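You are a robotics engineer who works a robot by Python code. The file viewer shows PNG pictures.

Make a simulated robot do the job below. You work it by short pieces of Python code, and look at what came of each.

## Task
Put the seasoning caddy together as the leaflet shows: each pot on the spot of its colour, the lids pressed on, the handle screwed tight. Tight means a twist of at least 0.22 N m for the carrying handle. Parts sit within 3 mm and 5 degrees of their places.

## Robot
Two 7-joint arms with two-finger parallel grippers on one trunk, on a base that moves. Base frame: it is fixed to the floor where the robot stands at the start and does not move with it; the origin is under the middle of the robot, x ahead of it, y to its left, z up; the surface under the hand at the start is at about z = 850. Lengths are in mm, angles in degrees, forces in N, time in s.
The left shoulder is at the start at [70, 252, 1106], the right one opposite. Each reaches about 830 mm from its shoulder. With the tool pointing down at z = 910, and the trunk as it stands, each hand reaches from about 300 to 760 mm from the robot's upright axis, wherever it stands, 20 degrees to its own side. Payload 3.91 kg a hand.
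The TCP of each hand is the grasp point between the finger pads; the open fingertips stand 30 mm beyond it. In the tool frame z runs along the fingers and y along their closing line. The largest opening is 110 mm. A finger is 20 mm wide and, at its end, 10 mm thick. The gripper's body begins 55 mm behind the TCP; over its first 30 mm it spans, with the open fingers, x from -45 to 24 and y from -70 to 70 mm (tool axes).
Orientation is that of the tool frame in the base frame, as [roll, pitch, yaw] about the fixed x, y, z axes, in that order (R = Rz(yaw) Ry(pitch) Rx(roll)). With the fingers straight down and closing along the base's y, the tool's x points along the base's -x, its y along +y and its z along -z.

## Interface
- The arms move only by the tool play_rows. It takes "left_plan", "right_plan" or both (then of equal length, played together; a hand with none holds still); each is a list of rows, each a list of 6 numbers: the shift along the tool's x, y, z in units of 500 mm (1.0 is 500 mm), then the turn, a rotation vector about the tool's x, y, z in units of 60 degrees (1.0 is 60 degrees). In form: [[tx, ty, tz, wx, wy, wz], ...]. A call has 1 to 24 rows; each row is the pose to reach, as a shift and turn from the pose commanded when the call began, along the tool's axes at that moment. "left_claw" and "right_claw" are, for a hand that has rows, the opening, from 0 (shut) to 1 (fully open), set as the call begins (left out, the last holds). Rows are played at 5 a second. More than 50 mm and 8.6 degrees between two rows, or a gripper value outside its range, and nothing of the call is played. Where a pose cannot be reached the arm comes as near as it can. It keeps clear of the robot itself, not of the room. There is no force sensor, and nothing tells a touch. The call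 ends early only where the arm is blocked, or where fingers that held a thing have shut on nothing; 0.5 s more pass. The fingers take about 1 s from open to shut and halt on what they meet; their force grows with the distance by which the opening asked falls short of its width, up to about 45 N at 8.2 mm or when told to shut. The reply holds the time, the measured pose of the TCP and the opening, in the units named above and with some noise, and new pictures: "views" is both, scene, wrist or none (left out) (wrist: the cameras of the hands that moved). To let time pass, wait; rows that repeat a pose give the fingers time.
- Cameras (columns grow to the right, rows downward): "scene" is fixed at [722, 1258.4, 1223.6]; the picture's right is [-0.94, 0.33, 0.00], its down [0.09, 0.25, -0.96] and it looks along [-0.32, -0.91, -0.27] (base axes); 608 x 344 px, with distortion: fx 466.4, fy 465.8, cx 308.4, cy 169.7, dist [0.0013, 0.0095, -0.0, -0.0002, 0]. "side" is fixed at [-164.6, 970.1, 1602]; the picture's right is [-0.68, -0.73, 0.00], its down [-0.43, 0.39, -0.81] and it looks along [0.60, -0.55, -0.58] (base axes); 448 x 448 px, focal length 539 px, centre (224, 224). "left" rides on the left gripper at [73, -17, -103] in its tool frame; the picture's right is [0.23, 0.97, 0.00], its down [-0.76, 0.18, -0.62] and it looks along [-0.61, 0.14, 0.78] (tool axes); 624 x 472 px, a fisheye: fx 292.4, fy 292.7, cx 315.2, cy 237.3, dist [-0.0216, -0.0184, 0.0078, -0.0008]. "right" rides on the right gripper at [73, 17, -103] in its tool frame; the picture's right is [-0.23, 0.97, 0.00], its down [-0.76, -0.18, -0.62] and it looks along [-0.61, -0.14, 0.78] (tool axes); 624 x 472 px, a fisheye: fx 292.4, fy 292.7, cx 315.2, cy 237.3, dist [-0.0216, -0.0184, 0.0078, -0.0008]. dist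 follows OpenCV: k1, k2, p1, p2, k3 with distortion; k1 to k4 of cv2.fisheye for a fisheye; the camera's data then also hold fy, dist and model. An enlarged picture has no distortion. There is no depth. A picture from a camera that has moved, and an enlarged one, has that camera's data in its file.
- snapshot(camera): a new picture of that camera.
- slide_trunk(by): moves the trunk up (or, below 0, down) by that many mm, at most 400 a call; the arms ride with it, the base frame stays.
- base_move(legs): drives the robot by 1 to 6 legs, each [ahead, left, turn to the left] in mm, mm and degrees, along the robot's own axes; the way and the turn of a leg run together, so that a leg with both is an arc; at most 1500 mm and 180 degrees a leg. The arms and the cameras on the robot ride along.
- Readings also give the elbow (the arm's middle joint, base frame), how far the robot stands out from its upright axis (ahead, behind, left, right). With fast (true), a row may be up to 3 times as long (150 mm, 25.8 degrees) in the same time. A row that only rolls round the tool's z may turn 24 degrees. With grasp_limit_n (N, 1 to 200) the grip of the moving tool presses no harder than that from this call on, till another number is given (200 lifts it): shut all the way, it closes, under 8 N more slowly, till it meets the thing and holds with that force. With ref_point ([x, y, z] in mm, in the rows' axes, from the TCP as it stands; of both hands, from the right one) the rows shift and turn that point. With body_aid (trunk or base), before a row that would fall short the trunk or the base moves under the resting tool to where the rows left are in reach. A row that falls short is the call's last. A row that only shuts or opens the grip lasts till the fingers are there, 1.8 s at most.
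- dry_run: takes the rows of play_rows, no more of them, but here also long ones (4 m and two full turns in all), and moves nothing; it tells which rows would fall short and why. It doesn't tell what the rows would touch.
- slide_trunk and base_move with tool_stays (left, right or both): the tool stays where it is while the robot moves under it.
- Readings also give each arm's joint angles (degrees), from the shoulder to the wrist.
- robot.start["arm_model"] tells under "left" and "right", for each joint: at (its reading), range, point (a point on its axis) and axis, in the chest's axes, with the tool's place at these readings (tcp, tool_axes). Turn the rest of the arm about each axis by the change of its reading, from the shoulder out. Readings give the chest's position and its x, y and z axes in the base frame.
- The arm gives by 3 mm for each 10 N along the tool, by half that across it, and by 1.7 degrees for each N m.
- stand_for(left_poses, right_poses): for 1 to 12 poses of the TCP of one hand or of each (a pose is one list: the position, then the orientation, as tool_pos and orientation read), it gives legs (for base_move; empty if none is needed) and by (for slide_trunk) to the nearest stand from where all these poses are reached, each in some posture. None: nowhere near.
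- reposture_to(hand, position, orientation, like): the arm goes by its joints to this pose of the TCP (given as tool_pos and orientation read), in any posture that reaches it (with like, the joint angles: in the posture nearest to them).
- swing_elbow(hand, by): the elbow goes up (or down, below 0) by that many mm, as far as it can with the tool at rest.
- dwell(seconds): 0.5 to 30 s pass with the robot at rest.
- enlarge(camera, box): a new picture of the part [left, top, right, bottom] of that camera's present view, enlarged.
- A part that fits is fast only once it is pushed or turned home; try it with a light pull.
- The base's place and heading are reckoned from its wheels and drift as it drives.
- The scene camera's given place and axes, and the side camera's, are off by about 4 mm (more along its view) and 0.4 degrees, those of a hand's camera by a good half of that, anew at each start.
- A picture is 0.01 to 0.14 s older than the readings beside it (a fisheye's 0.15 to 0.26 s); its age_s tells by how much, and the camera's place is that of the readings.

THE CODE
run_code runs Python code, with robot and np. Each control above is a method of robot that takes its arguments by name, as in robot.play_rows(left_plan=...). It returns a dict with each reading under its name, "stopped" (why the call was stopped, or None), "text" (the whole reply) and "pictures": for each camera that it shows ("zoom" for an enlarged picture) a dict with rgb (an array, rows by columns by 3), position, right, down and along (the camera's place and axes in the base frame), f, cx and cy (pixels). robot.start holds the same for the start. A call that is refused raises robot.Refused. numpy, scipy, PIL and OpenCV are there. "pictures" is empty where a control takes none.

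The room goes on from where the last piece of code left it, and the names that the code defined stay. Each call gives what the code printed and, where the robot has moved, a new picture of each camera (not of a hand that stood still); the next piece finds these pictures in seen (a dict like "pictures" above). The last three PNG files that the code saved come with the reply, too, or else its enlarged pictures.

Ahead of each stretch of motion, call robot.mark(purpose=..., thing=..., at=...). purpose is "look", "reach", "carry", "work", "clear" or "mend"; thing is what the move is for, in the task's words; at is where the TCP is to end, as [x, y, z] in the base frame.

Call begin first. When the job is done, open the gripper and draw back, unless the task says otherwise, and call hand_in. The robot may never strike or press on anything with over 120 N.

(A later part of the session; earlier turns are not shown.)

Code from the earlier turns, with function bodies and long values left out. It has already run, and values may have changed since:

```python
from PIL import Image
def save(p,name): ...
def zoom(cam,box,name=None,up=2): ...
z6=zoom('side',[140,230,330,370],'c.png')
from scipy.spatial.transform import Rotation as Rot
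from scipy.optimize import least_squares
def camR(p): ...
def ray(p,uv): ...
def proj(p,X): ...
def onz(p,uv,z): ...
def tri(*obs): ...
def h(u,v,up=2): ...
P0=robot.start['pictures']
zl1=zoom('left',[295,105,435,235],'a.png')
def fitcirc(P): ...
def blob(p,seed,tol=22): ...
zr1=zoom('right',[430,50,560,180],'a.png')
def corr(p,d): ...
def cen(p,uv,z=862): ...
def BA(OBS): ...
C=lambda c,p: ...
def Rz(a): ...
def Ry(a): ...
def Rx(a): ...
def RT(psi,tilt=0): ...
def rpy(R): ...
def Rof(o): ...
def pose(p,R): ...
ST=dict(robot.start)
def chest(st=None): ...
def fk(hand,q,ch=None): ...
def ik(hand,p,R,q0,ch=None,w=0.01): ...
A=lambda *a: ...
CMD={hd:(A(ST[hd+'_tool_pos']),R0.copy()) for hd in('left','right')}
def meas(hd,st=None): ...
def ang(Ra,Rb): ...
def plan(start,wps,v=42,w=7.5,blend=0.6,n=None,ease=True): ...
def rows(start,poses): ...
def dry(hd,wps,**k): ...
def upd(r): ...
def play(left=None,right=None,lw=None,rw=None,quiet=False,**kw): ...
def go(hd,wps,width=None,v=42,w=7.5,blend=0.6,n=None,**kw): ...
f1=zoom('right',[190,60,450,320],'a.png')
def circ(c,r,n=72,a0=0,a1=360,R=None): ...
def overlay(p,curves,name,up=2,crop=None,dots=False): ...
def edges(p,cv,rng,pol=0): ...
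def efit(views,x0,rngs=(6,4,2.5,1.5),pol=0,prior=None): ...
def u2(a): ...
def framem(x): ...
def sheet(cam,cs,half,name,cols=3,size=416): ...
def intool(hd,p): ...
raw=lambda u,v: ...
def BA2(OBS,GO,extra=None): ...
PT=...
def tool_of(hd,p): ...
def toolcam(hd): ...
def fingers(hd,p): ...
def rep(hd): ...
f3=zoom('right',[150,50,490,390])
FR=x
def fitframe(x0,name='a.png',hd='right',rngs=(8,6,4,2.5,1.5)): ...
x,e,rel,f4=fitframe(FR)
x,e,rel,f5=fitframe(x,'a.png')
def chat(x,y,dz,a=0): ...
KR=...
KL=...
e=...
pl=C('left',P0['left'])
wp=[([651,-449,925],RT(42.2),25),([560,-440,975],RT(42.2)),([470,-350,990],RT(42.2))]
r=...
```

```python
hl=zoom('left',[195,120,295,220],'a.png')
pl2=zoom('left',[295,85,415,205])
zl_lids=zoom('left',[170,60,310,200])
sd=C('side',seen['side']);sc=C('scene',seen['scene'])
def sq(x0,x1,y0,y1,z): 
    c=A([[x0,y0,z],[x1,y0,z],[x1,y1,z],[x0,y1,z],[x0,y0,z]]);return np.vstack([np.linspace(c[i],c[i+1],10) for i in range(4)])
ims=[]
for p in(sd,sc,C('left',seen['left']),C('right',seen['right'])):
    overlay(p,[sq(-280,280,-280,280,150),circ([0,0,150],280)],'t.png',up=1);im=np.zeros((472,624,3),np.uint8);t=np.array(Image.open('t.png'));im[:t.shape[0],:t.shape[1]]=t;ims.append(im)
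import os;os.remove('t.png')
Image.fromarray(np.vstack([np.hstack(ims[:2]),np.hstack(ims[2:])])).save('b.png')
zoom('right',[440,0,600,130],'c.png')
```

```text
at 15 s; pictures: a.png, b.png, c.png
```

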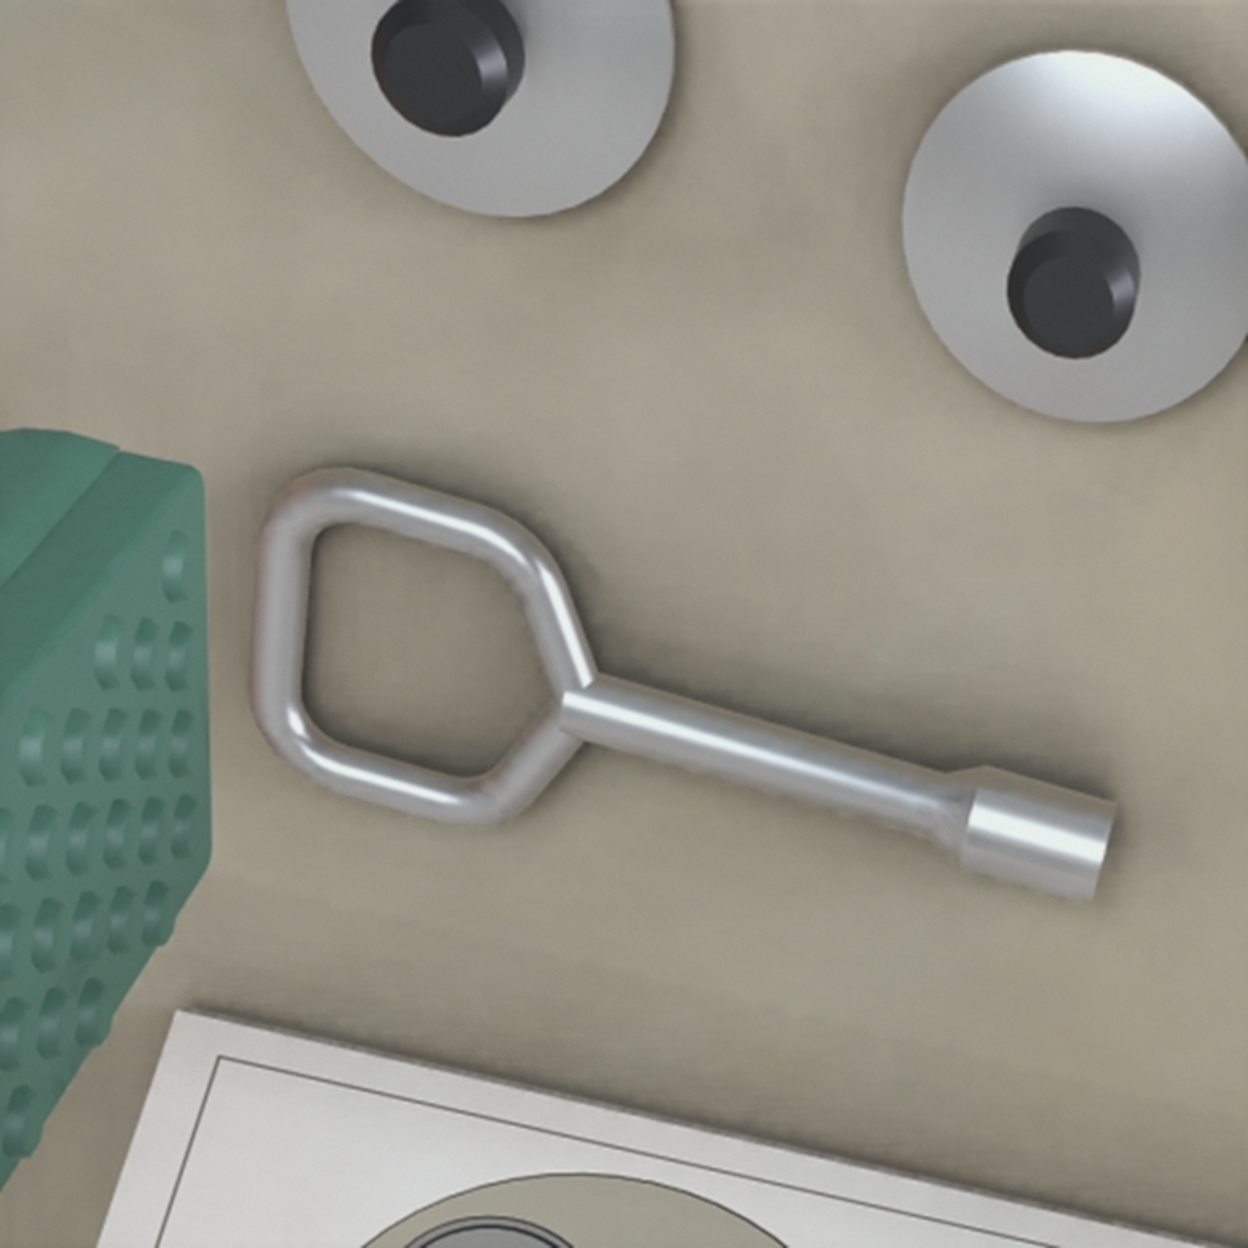

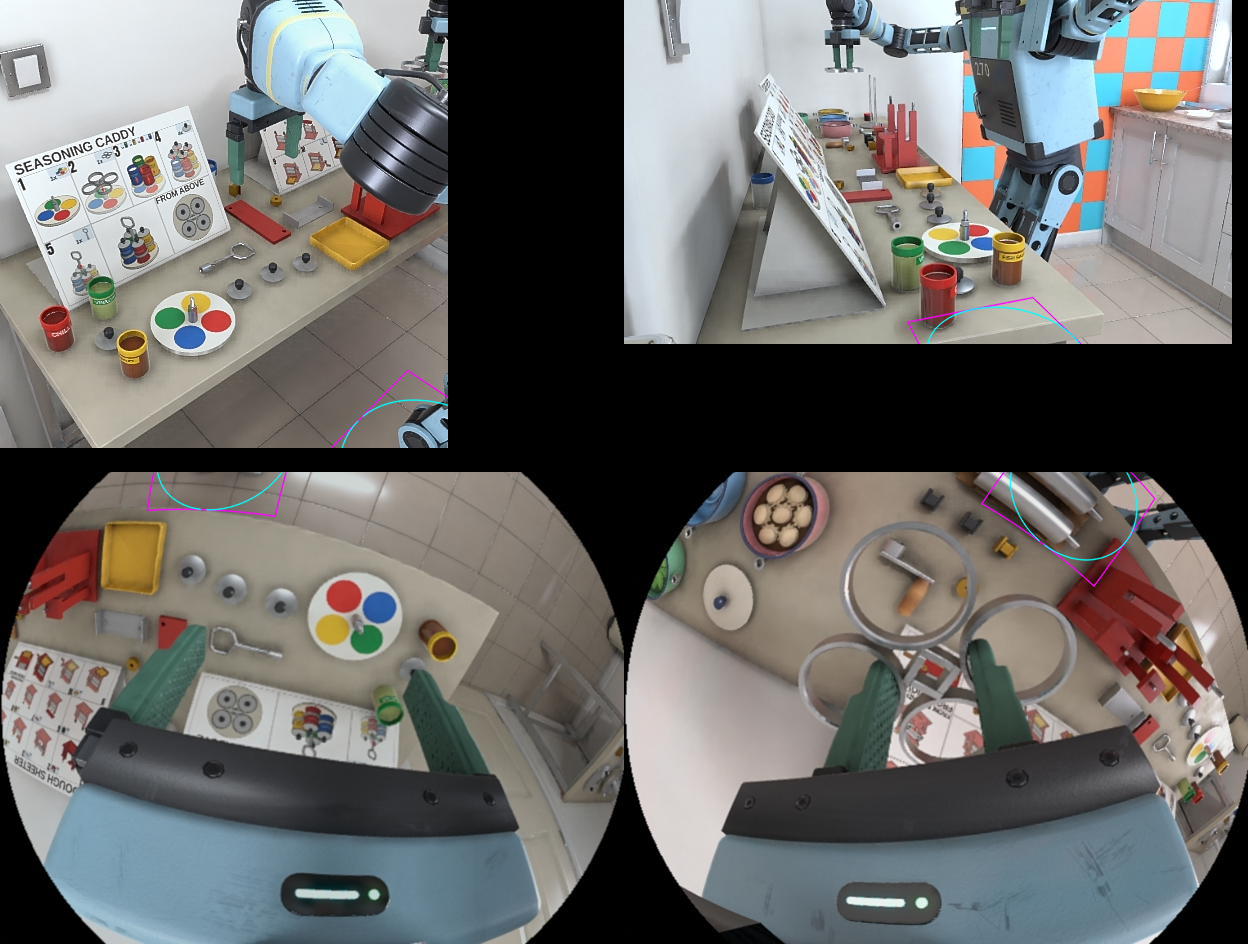

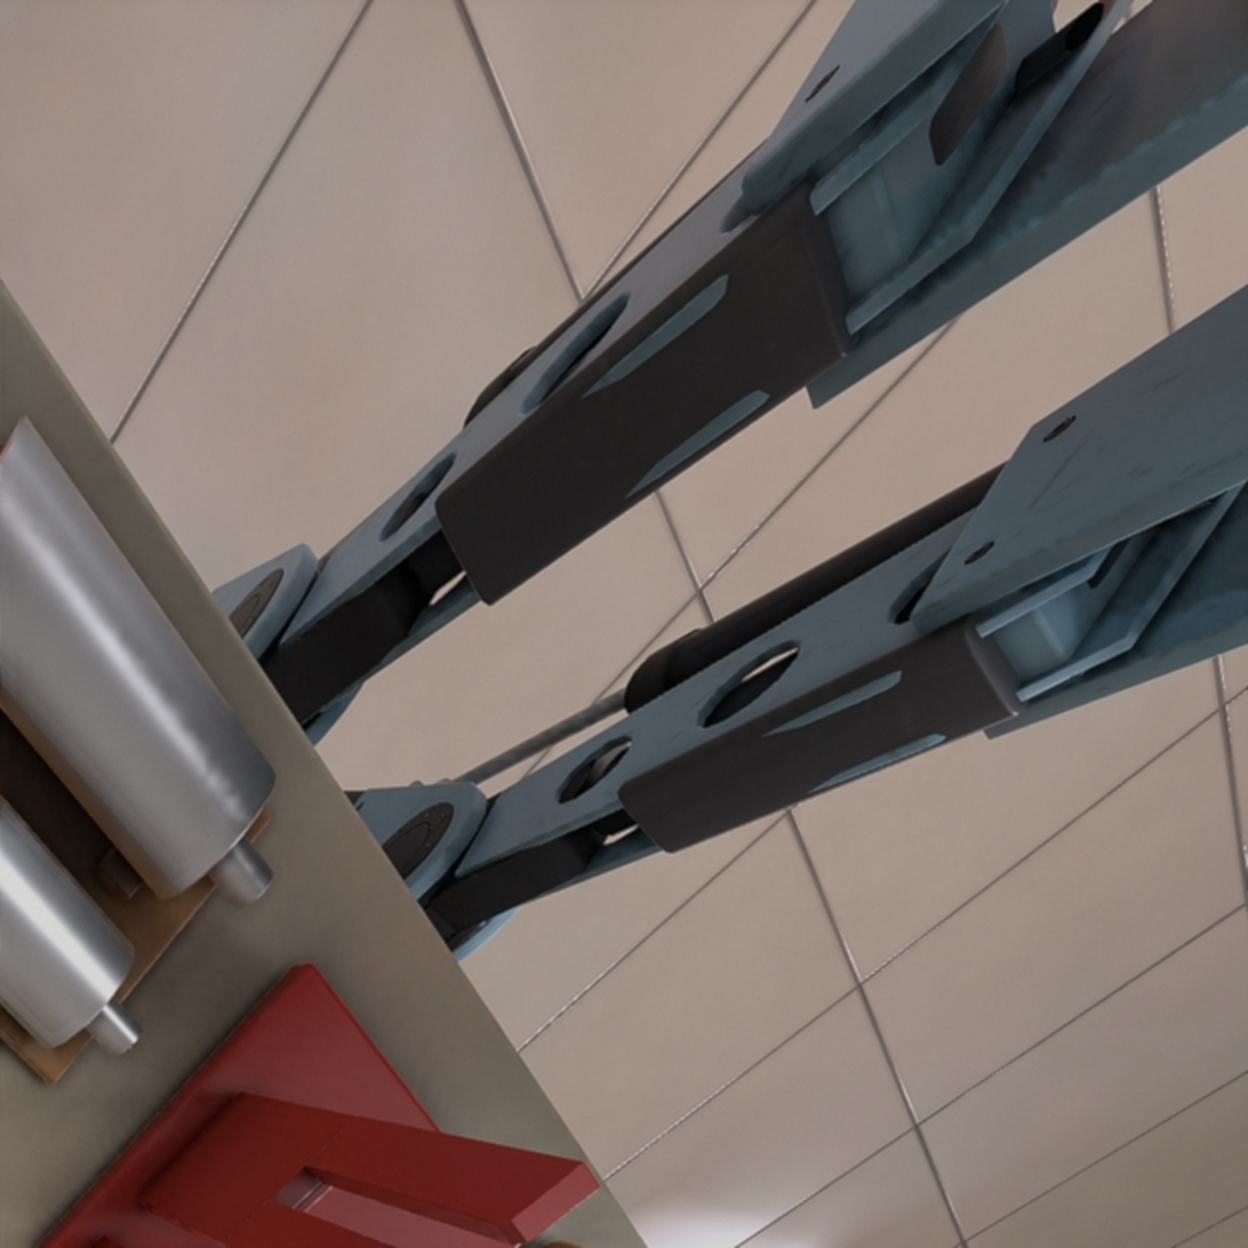

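```python
robot.mark(purpose="carry",thing="ring frame",at=[399.6,524,922])
b0=A(ST['robot x, y, heading']);pre={hd:(meas(hd),toolcam(hd)) for hd in CMD}
r=robot.base_move(legs=[[48,488,0]]);upd(r);print(r['text'])
b1=A(ST['robot x, y, heading'])
for hd in CMD:
    dR=Rz(b1[2]-b0[2]);p,R=CMD[hd]
    CMD[hd]=(A(b1[0],b1[1],0)+dR@(p-A(b0[0],b0[1],0)),dR@R);rep(hd)
zp=zoom('scene',[300,195,400,252],'a.png')
zps=zoom('side',[155,280,230,355],'b.png')
```

```text
clock: 19.7
left_tool_pos: [366.4, 909.1, 1219.9]
left_orientation: [179.9, 0.1, 179.8]
left_width: 110.1
left_joint angles: [22.5, 114.3, 8.4, 117.0, 119.2, -93.5, 27.9]
left_elbow: [82.7, 1029.1, 1374.9]
right_tool_pos: [516.4, 124.9, 1148.9]
right_orientation: [180.0, 0.2, -137.8]
right_width: 38.3
right_joint angles: [93.5, 54.8, -56.7, 97.9, 87.0, -115.0, -1.8]
right_elbow: [285.0, -35.2, 1210.3]
trunk travel left (down, up): [-486.0, 29.0]
robot x, y, heading: [46.8, 478.0, -0.1]
stands out: [525.0, 280.0, 632.0, 587.0]
chest position: [53.6, 476.1, 1237.1]
chest axes: [[0.9702, -0.0026, -0.2424], [0.0026, 1.0, -0.0003], [0.2424, -0.0004, 0.9702]]
left read [ 366.4  909.1 1219.9] err [ 2.05 -1.15 -0.5 ] [ 0.1 -0.1 -0.3] | cam err [ 1.88 -1.83 -0.7 ] [ 0.07 -0.06 -0.19]
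   w 110.1 q [ 22. 114.   8. 117. 119. -94.  28.] elbow [  83. 1029. 1375.] t 19.7
right read [ 516.4  124.9 1148.9] err [-1.61 -1.82 -1.1 ] [ 0.13 -0.15 -0.1 ] | cam err [-1.76 -3.12 -1.27] [ 0.19 -0.1  -0.06]
   w 38.3 q [  94.   55.  -57.   98.   87. -115.   -2.] elbow [ 285.  -35. 1210.] t 19.7
at 20 s; pictures: scene, right, left, side, a.png, b.png
```

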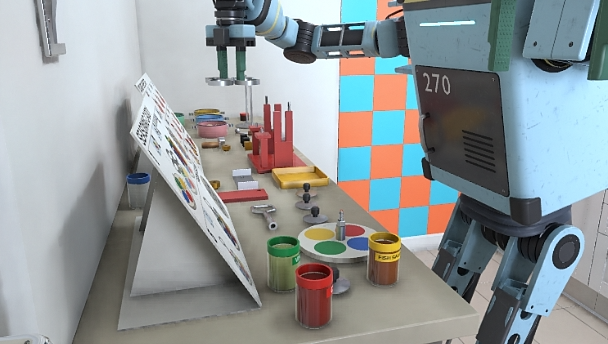

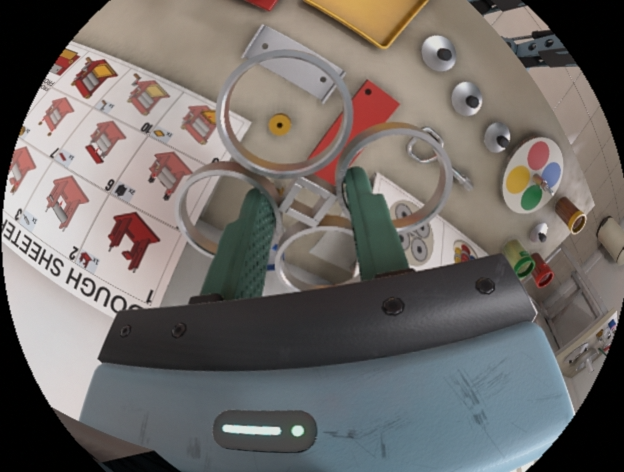

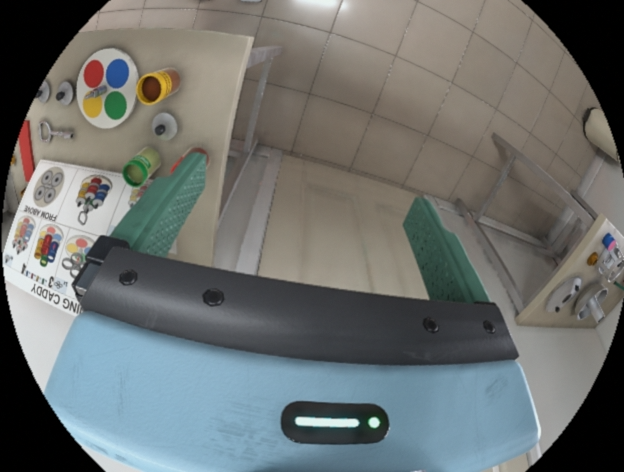

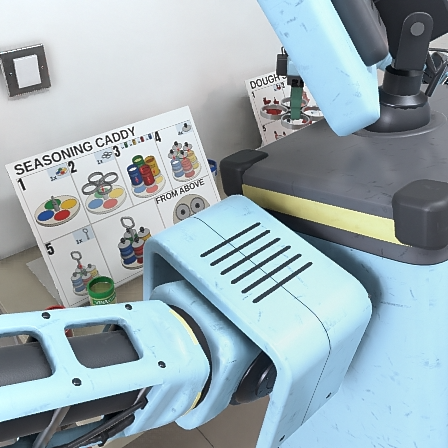

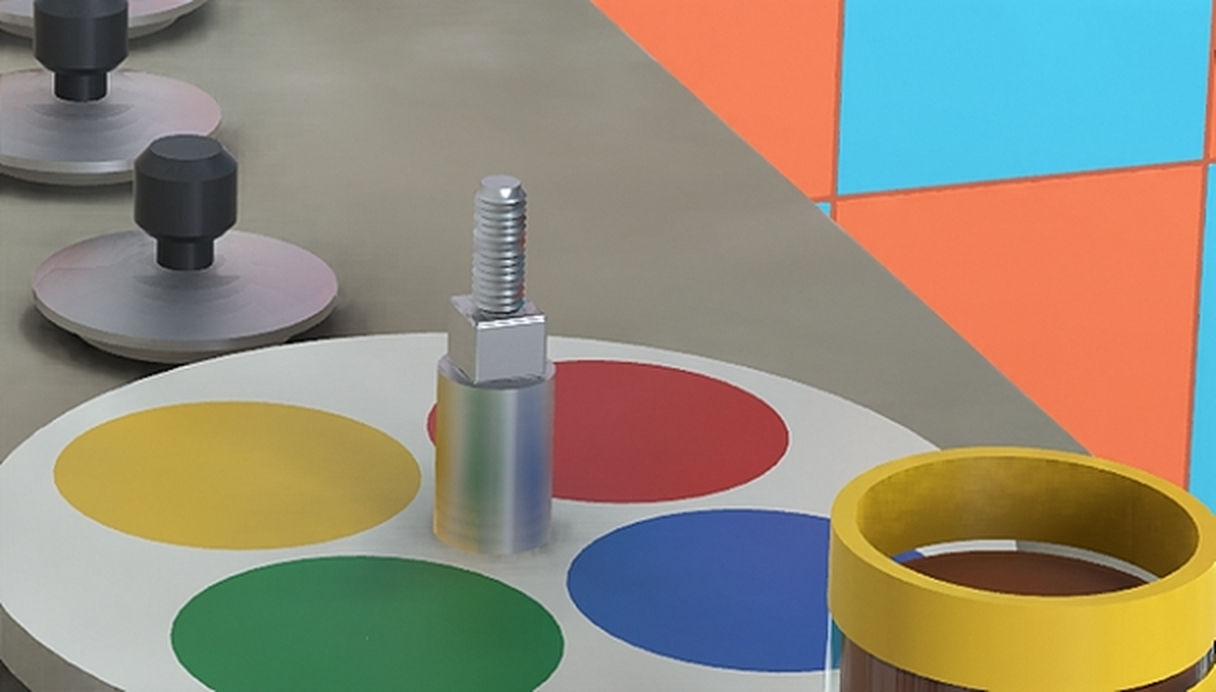

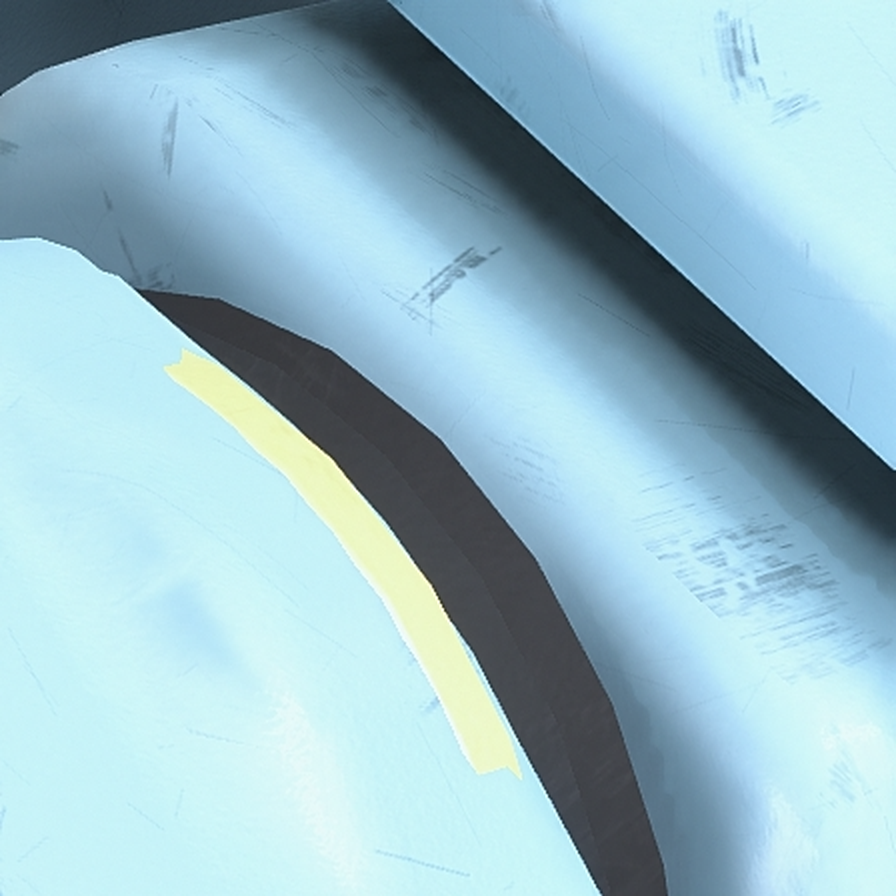

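```python
for hd in CMD:
    p,R=meas(hd);t,Rt=toolcam(hd);psi=np.mean([np.degrees(np.arctan2(-M[1,0],-M[0,0])) for M in(R,Rt)])
    CMD[hd]=((p+t)/2+[0,0,.6],RT(psi));print(hd,CMD[hd][0],psi)
dl=zoom('left',[65,35,195,195],'a.png')
dr=zoom('right',[410,25,590,240],'b.png')
dr2=zoom('right',[250,70,400,290],'c.png')
szp=C('scene',zp)
def zat(p,uv,xy):
    v=ray(p,uv)[0];o=A(p['position']);t=((A(xy)[:2]-o[:2])@v[:2])/(v[:2]@v[:2]);return o+t*v
for nm,uv in dict(top=(500,181),sqtop=(498,307),sh=(496,370),foot=(493,530),studL=(473,240),studR=(525,240),postL=(435,450),postR=(553,450)).items(): print(nm,zat(szp,h(*uv),PT['stud']))
for nm,uv in dict(top=(186,147),k1=(186,166),k2=(185,218),kL=(134,190),kR=(237,190),neck=(185,260),rimL=(32,284),rimR=(339,284)).items(): print(nm,zat(szp,h(*uv),PT['lidA']))
print([onz(szp,h(*uv),902) for uv in[(476,323),(547,316),(449,297)]], onz(szp,h(180,360),850))
```

```text
left [ 366.31  908.76 1220.4 ] -0.14294708421481617
right [ 516.33  124.25 1149.42] 42.22039722421959
top [399.67 524.18 921.14]
sqtop [399.48 524.26 900.8 ]
sh [399.52 524.24 890.53]
foot [399.34 524.32 864.14]
studL [403.18 522.65 911.51]
studR [396.01 525.8  911.79]
postL [407.77 520.73 877.08]
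postR [391.33 527.95 877.78]
top [403.86 399.26 882.91]
k1 [403.83 399.27 879.43]
k2 [403.9  399.24 869.86]
kL [412.23 396.25 874.94]
kR [395.57 402.43 875.17]
neck [403.83 399.27 862.09]
rimL [428.92 390.78 857.6 ]
rimR [379.06 409.29 858.31]
[array([406.31, 531.8 , 902.  ]), array([395.09, 532.63, 902.  ]), array([406.15, 520.92, 902.  ])] [409.93 413.81 850.  ]
at 20 s; pictures: a.png, b.png, c.png
```

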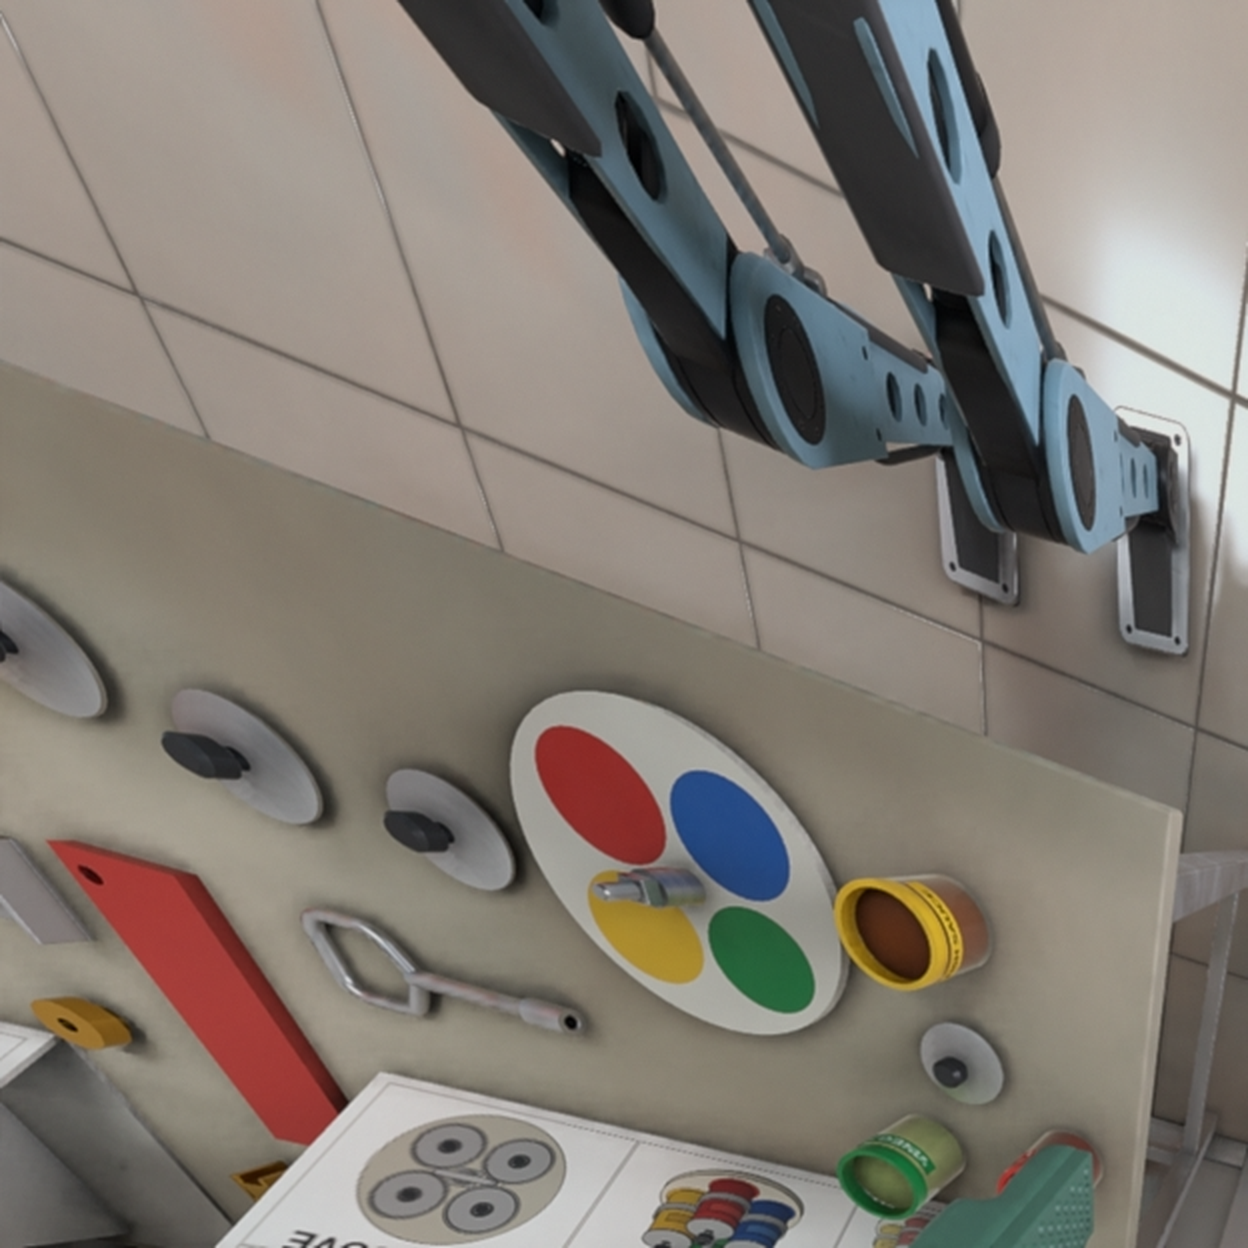

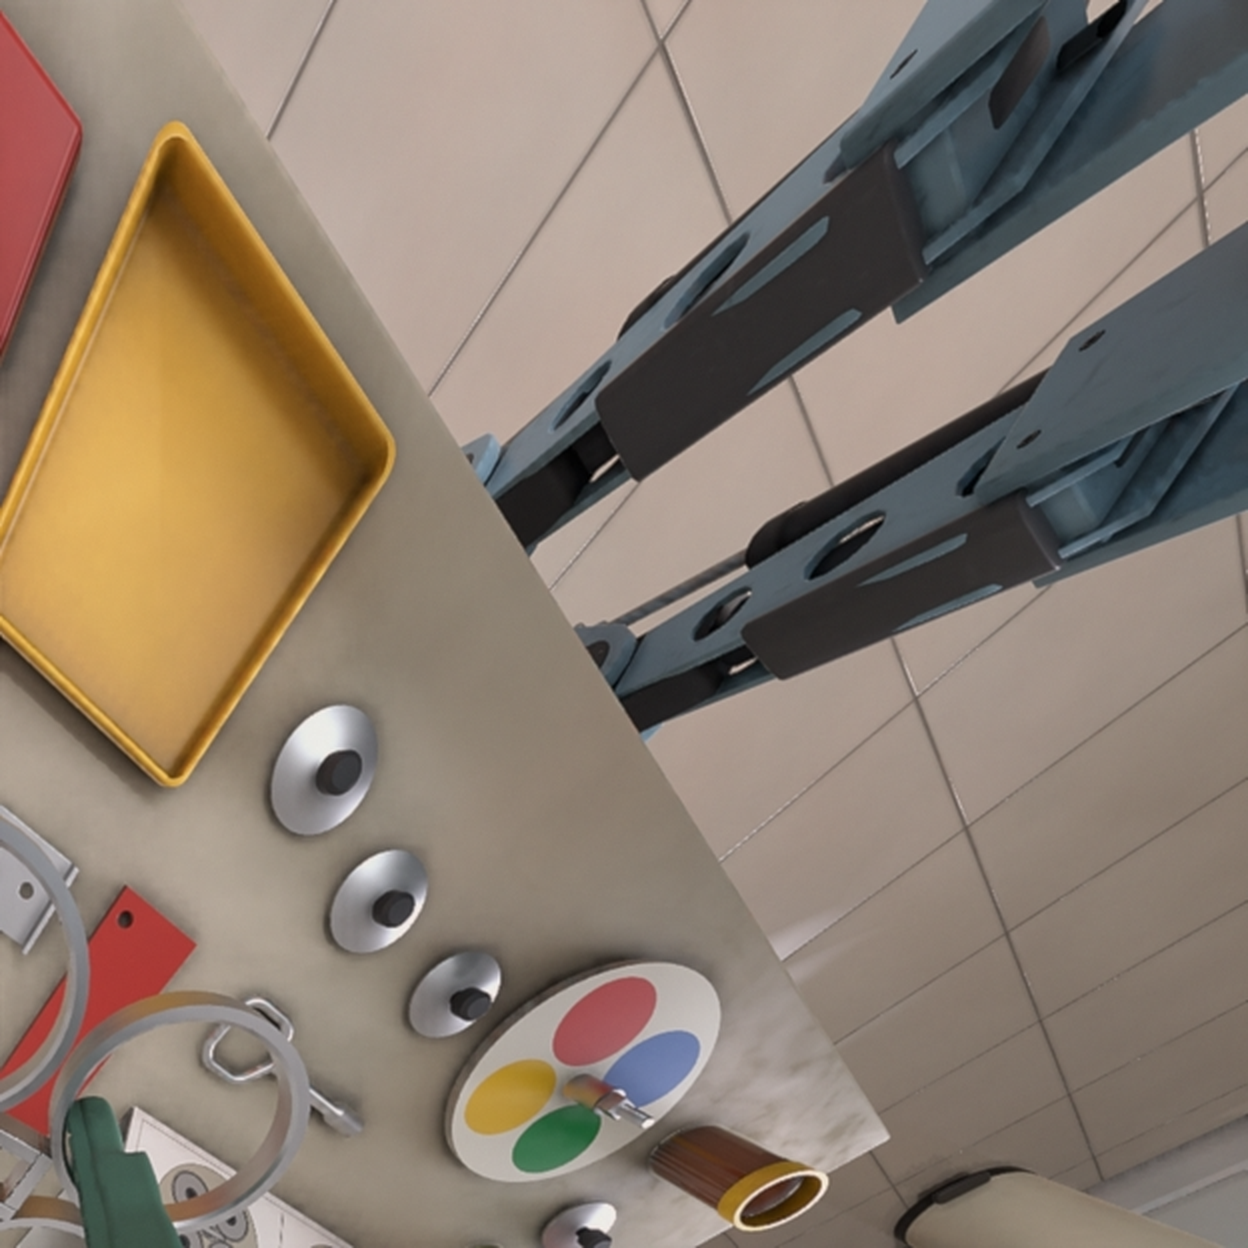

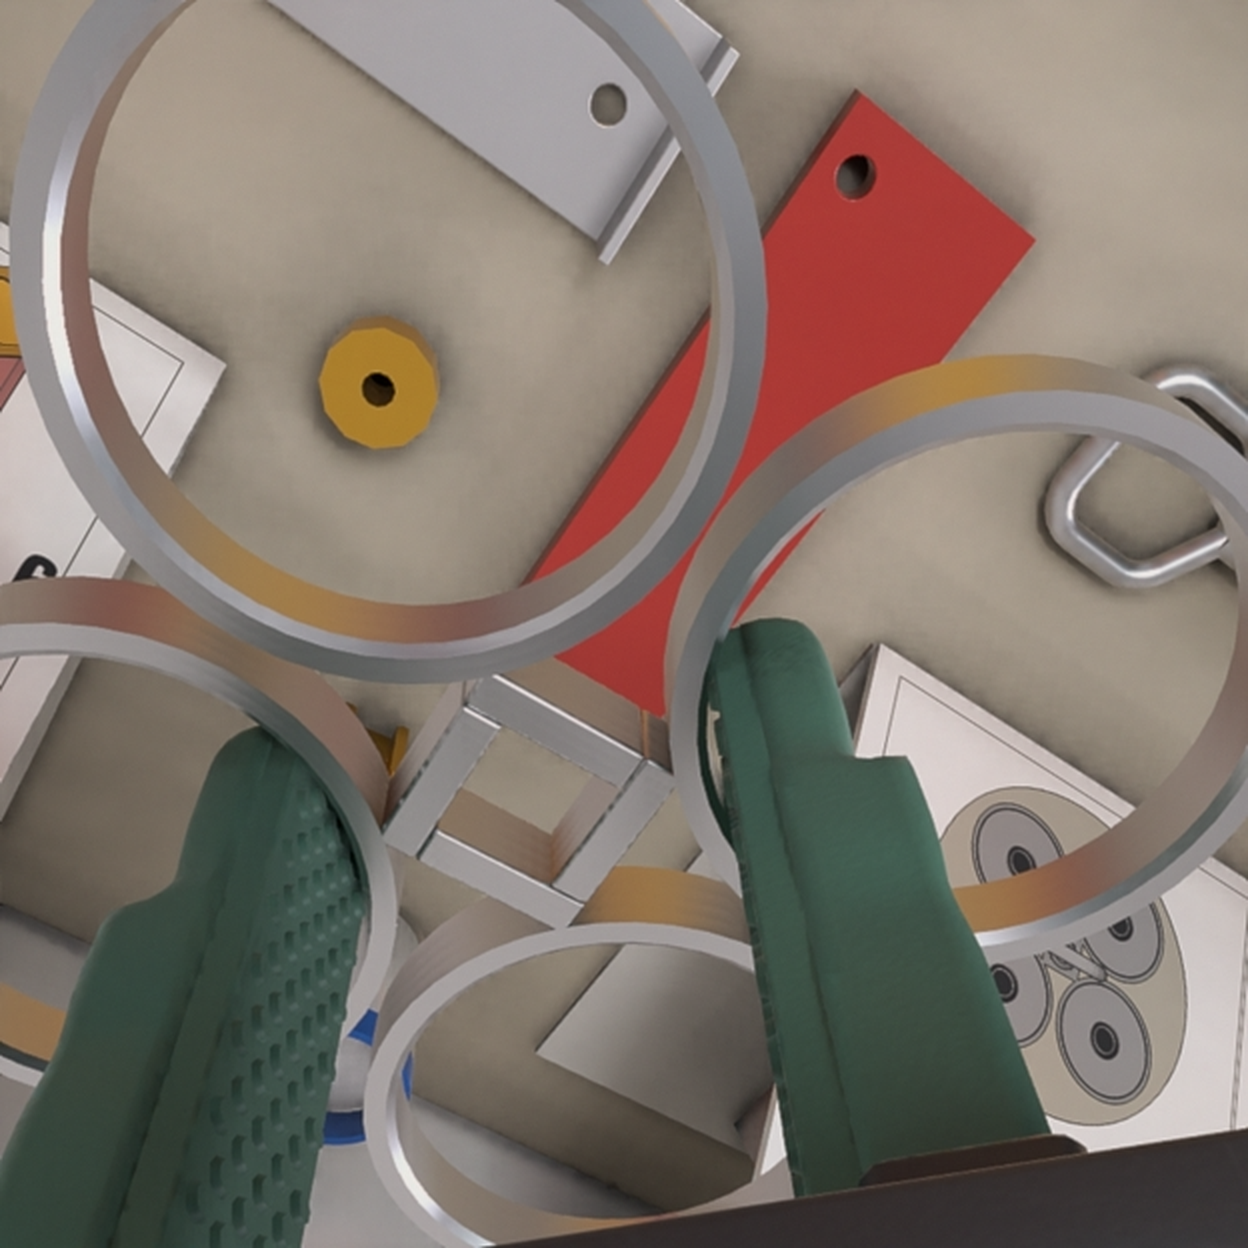

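```python
cl,cr,cr2=C('left',dl),C('right',dr),C('right',dr2)
NO=[('stud',cl,h(600,890)),('lidD',cl,h(947,1075)),('hole',cl,h(91,874)),('nut',cl,h(68,1024)),('sred',cl,cen(cl,h(600,795),864)),('sblue',cl,cen(cl,h(730,835),864)),('sgreen',cl,cen(cl,h(762,960),864)),
('hole',cr2,h(856,177)),('nut',cr2,h(378,389)),('lidC',cr,h(347,774)),('lidB',cr,h(401,912)),('lidA',cr,h(479,1007)),('sred',cr,cen(cr,h(605,1022),864)),('syellow',cr,cen(cr,h(510,1097),864))]
for n,p,uv in NO: print(n,onz(p,uv,PT[n][2])-PT[n])
c0=A(400,524,0)
def Wd(X,d): return (A(X)-c0)@Rz(d[3]).T+c0+d[:3]
def f(d):
    o=[]
    for n,p,uv in NO:
        v=ray(p,uv)[0];w=Wd(PT[n],d)-p['position'];o+=list(w-v*(w@v))
    return np.r_[o,d[2]*2]
r=least_squares(f,np.zeros(4));DR=r.x;print(DR,np.abs(r.fun).max())
PC=Wd(PT['stud'],DR);print(PC)
robot.mark(purpose="carry",thing="ring frame",at=[PC[0],PC[1],922])
wp=[([440,400,1040],RT(42.2)),([PC[0],PC[1],985],RT(42.2+DR[3]),35),([PC[0],PC[1],962],RT(42.2+DR[3]),16)]
r=dry('right',wp)
if 'every row' in r['text'] and np.abs(DR).max()<25:
    go('right',wp)
    t,R=toolcam('right');x,e,rel,f6=fitframe(np.r_[t+R@rel,42.2+DR[3],44.1,29.5],rngs=(3,2,1.5))
    zp2=zoom('scene',[280,165,420,265],'b.png')
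```

```text
stud [-0.22  2.82  0.  ]
lidD [1.89 3.48 0.  ]
hole [-0.5  0.9  0. ]
nut [-0.27  0.19  0.  ]
sred [0.41 1.37 0.  ]
sblue [0.46 1.37 0.  ]
sgreen [0.63 0.99 0.  ]
hole [-1.56 -4.36  0.  ]
nut [-1.58 -5.46  0.  ]
lidC [-1.22 -3.51  0.  ]
lidB [-0.72 -3.6   0.  ]
lidA [-1.07 -4.46  0.  ]
sred [ 0.32 -5.7   0.  ]
syellow [ 0.18 -5.95  0.  ]
[ 0.81 -1.78 -1.89 -0.29] 3.920679298146183
[400.38 522.44 919.12]
14 every row is in reach
right read [400.4 522.5 962.7] err [0.02 0.06 0.7 ] [ 0.13 -0.15  0.29] | cam err [-0.74  0.27  0.63] [ 0.16 -0.02  0.31]
   w 38.3 q [ 89.   7. -89. 102.  75. -92.  52.] elbow [ 398.  213. 1149.] t 23.0
[400.1  523.03 941.62  42.33  44.1   29.5 ] 0.04 162 in tool [-0.51 -0.11 21.01]
at 23 s; pictures: scene, right, side, a.png, b.png
```

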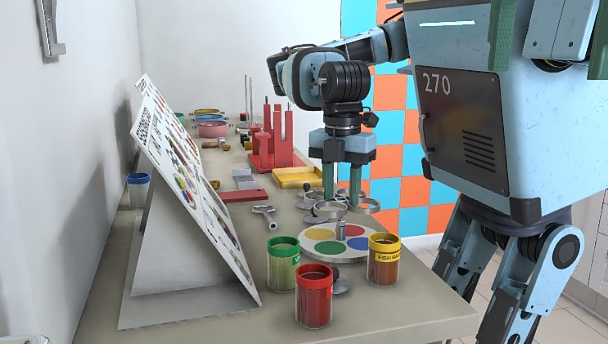

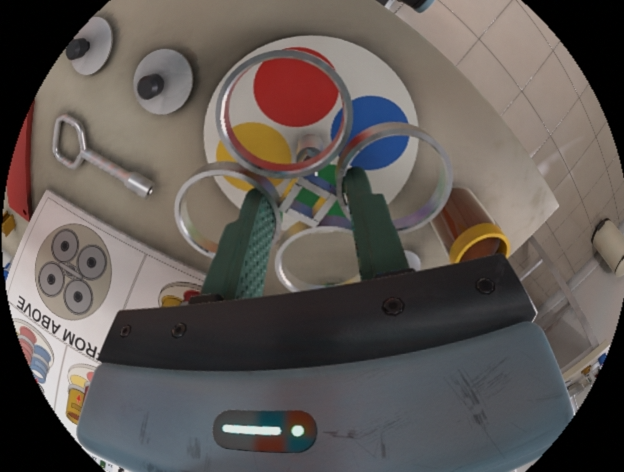

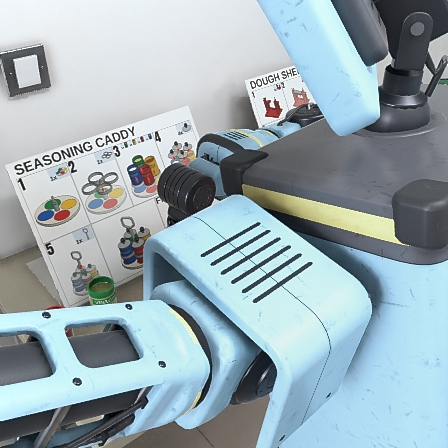

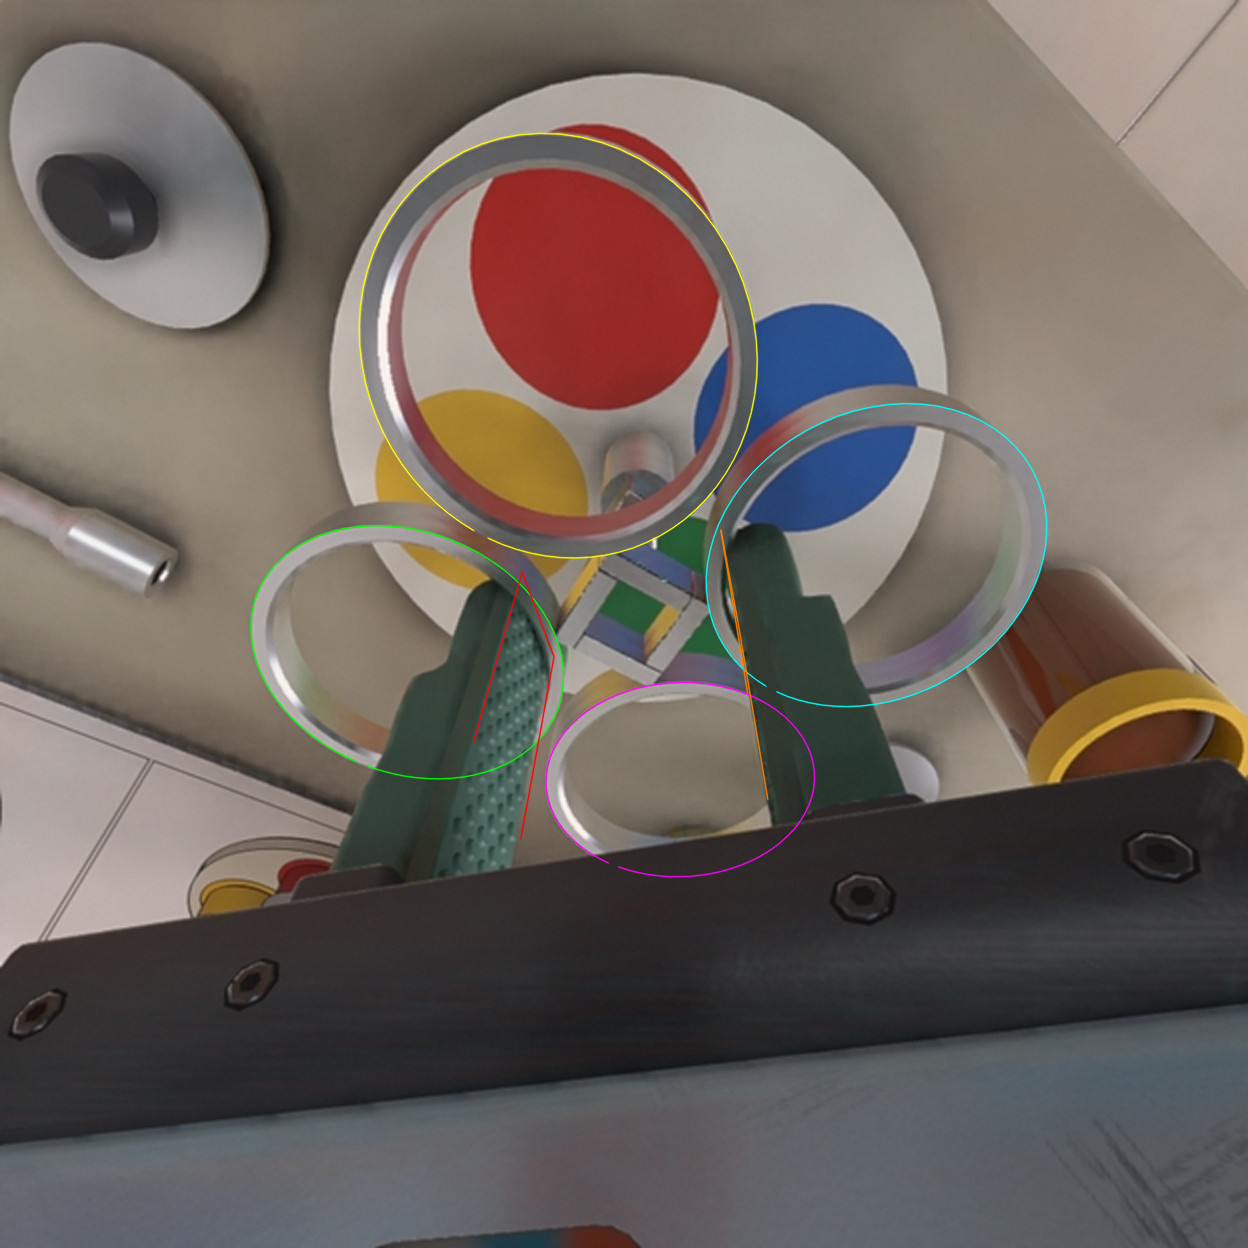

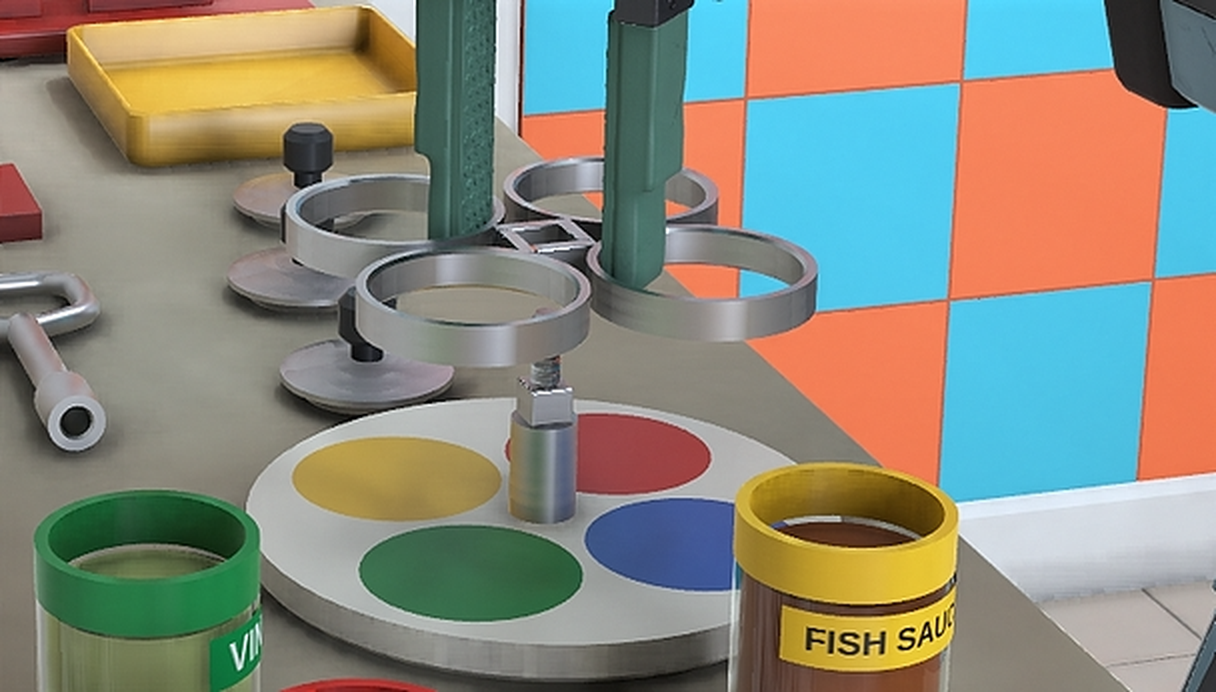

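```python
def tiltR(a,b): return Rot.from_rotvec(np.radians([a,b,0])).as_matrix()
RS=44.1
def platem(x): # x,y,z,yaw,rx,ry,rspot,rplate
    R=tiltR(x[4],x[5]);return [circ(x[:3]+R@(RS*u2(x[3]+90*k)),x[6],R=R,n=90) for k in range(4)]+[circ(x[:3],x[7],R=R,n=150)]
def frame6(x):
    R=tiltR(x[4],x[5]);return [circ(x[:3]+R@(RS*u2(x[3]+90*k)),29.51,R=R,n=90) for k in range(4)]
x0=[399.6,524,864,42.2,0,0,28.6,81]
for nm,c,p in[('zl1','left',zl1),('pl2','left',pl2),('z6','side',z6),('zp','scene',zp),('zp2','scene',zp2),('zr1','right',zr1),('dl','left',dl),('dr','right',dr),('f6','right',f6)]:
    xx=list(x0)
    if nm=='dr': xx[1]-=5
    print(nm,efit([(C(c,p),platem)],xx,rngs=(9,6,4,2.5,1.5)))
for nm,p,x in[('f1',f1,[661.47,-508.37,859.55,41.04]),('f3',f3,[652.96,-445.48,860.1,42.09]),('f4',f4,[652.25,-445.93,859.73,42.09]),('f6',f6,[400.1,523.03,941.62,42.33])]:
    print(nm,efit([(C('right',p),frame6)],x+[0,0],rngs=(3,2,1.5),pol=-1 if nm!='f6' else 0))
s2=C('scene',zp2);X=zat(s2,h(546,235),PT['stud']);print(X)
x,e,n=efit([(s2,frame6)],[*X,42.2,0,0],rngs=(3,2,1.5),prior=lambda x:x[4:6]*3);print(x,e,n)
overlay(s2,frame6(x),'a.png')
```

```text
zl1 (array([400.53, 525.11, 862.94,  42.23,  -0.01,   0.04,  28.85,  79.92]), 0.01, 507)
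pl2 (array([399.38, 528.55, 862.24,  42.22,   0.3 ,   0.19,  28.85,  79.93]), 0.01, 505)
z6 (array([403.31, 521.91, 860.1 ,  42.09,   0.07,   0.02,  28.78,  80.02]), 0.01, 506)
zp (array([398.49, 521.95, 863.18,  42.23,   0.14,   0.12,  28.89,  79.77]), 0.01, 363)
zp2 (array([398.52, 521.89, 863.12,  42.22,   0.1 ,   0.13,  28.86,  79.96]), 0.01, 444)
zr1 (array([401.09, 528.66, 861.55,  42.04,   0.2 ,  -0.08,  28.83,  80.13]), 0.04, 313)
dl (array([400.99, 523.8 , 862.02,  42.11,   0.05,  -0.14,  28.68,  80.  ]), 0.01, 499)
dr (array([400.08, 521.38, 862.36,  41.88,  -0.11,  -0.01,  28.66,  79.94]), 0.01, 506)
f6 (array([399.11, 523.09, 862.8 ,  41.84,   0.01,  -0.06,  28.82,  79.9 ]), 0.01, 407)
f1 (array([ 661.46, -508.36,  859.54,   40.99,   -0.23,   -0.18]), 0.02, 319)
f3 (array([ 652.97, -445.48,  860.11,   42.12,    0.16,    0.17]), 0.02, 229)
f4 (array([ 652.25, -445.91,  859.67,   42.04,   -0.21,   -0.12]), 0.01, 262)
f6 (array([400.17, 523.12, 941.47,  42.29,  -0.02,  -0.14]), 0.08, 289)
[400.29 523.9  942.36]
[399.53 521.26 941.71  42.67   0.16  -0.07] 0.06 326
at 23 s; pictures: a.png
```

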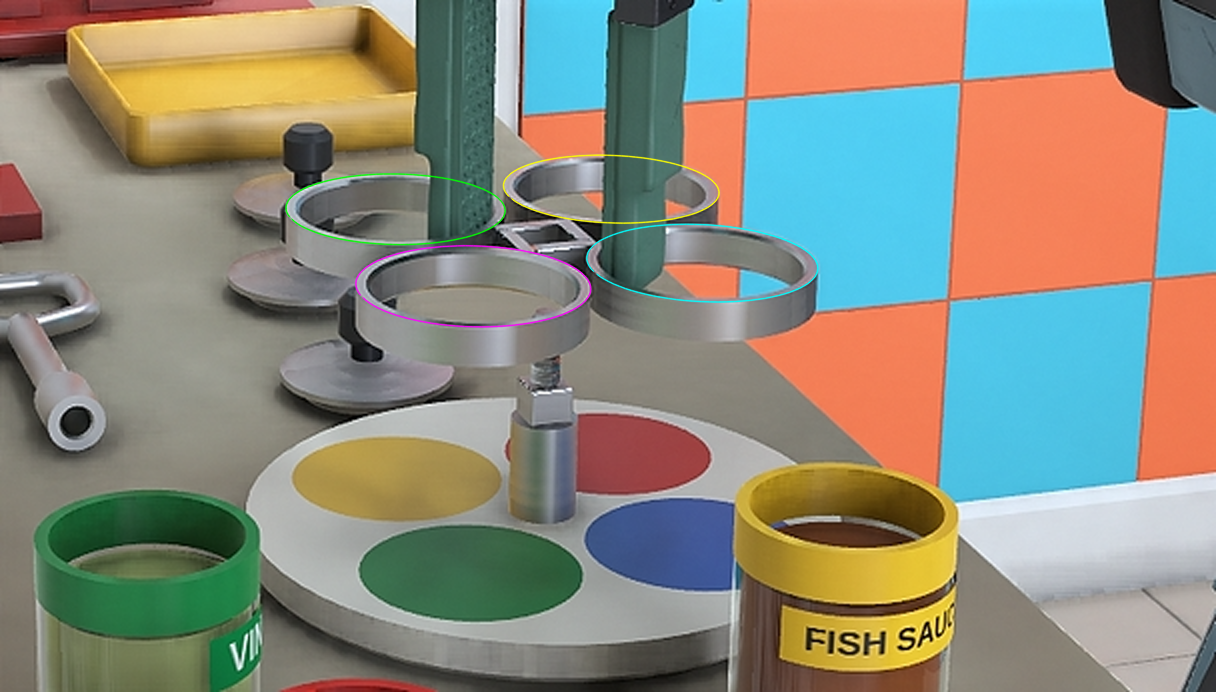

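```python
RS=44.12
def psi_of(R): return np.degrees(np.arctan2(R[1,1],R[0,1]))-90
def plate4(x): return platem(np.r_[x[:6],28.85,80.0])
def relframe(xf0,xp0):
    f=zoom('right',[140,20,480,360]);c=C('right',f);t,R=tool_of('right',f)
    xf,e1,n1=efit([(c,frame6)],np.r_[t+R@rel,psi_of(R),0,0],rngs=(3,2,1.5))
    xp,e2,n2=efit([(c,plate4)],xp0,rngs=(7,5,3,2,1.5))
    print('frame',xf,e1,'plate',xp,e2,'diff',xf-xp);overlay(c,frame6(xf)+plate4(xp),'a.png');return xf,xp,max(e1,e2)
p,R=CMD['right'];psi=psi_of(R)-0.45
go('right',[(p+[-1,.1,-8],RT(psi)),(p+[-1,.1,-28.5],RT(psi))],v=10,blend=.4)
xf,xp,e=relframe(None,[399.1,523.1,862.6,41.84,0,0]);d=xf-xp
if e<0.2 and np.hypot(*d[:2])<1.5:
    p,R=CMD['right'];psi=psi_of(R)-d[3]
    go('right',[(p+[-d[0],-d[1],-1.5],RT(psi),2),(p+[-d[0],-d[1],-(d[2]-37)-2],RT(psi),5)],blend=.3)
    xf,xp,e=relframe(None,xp)
zp3=zoom('scene',[280,185,420,275],'b.png')
```

```text
right read [400.  521.6 934.4] err [ 0.62 -0.94  0.9 ] [ 0.13 -0.15  0.34] | cam err [ 0.83  0.15 -1.86] [ 0.14 -0.22  0.23]
   w 38.3 q [ 87.   7. -91. 101.  72. -90.  52.] elbow [ 394.  212. 1134.] t 24.0
frame [400.85 523.09 910.45  41.76  -0.01  -0.33] 0.04 plate [400.85 523.29 857.27  41.83  -0.08  -0.23] 0.01 diff [-0.01 -0.2  53.18 -0.07  0.07 -0.09]
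right read [399.1 522.1 922.2] err [-0.29 -0.64  6.88] [ 0.14 -0.01  0.37] | cam err [-1.52  0.01  4.26] [0.15 0.02 0.37]
   w 38.3 q [ 86.   6. -93. 100.  72. -88.  52.] elbow [ 390.  214. 1130.] t 25.2
frame [398.38 523.16 898.38  41.98  -0.05  -0.09] 0.01 plate [398.9  522.96 861.03  42.    -0.09   0.11] 0.24 diff [-0.52  0.2  37.36 -0.02  0.04 -0.2 ]
at 25 s; pictures: scene, right, side, a.png, b.png
```

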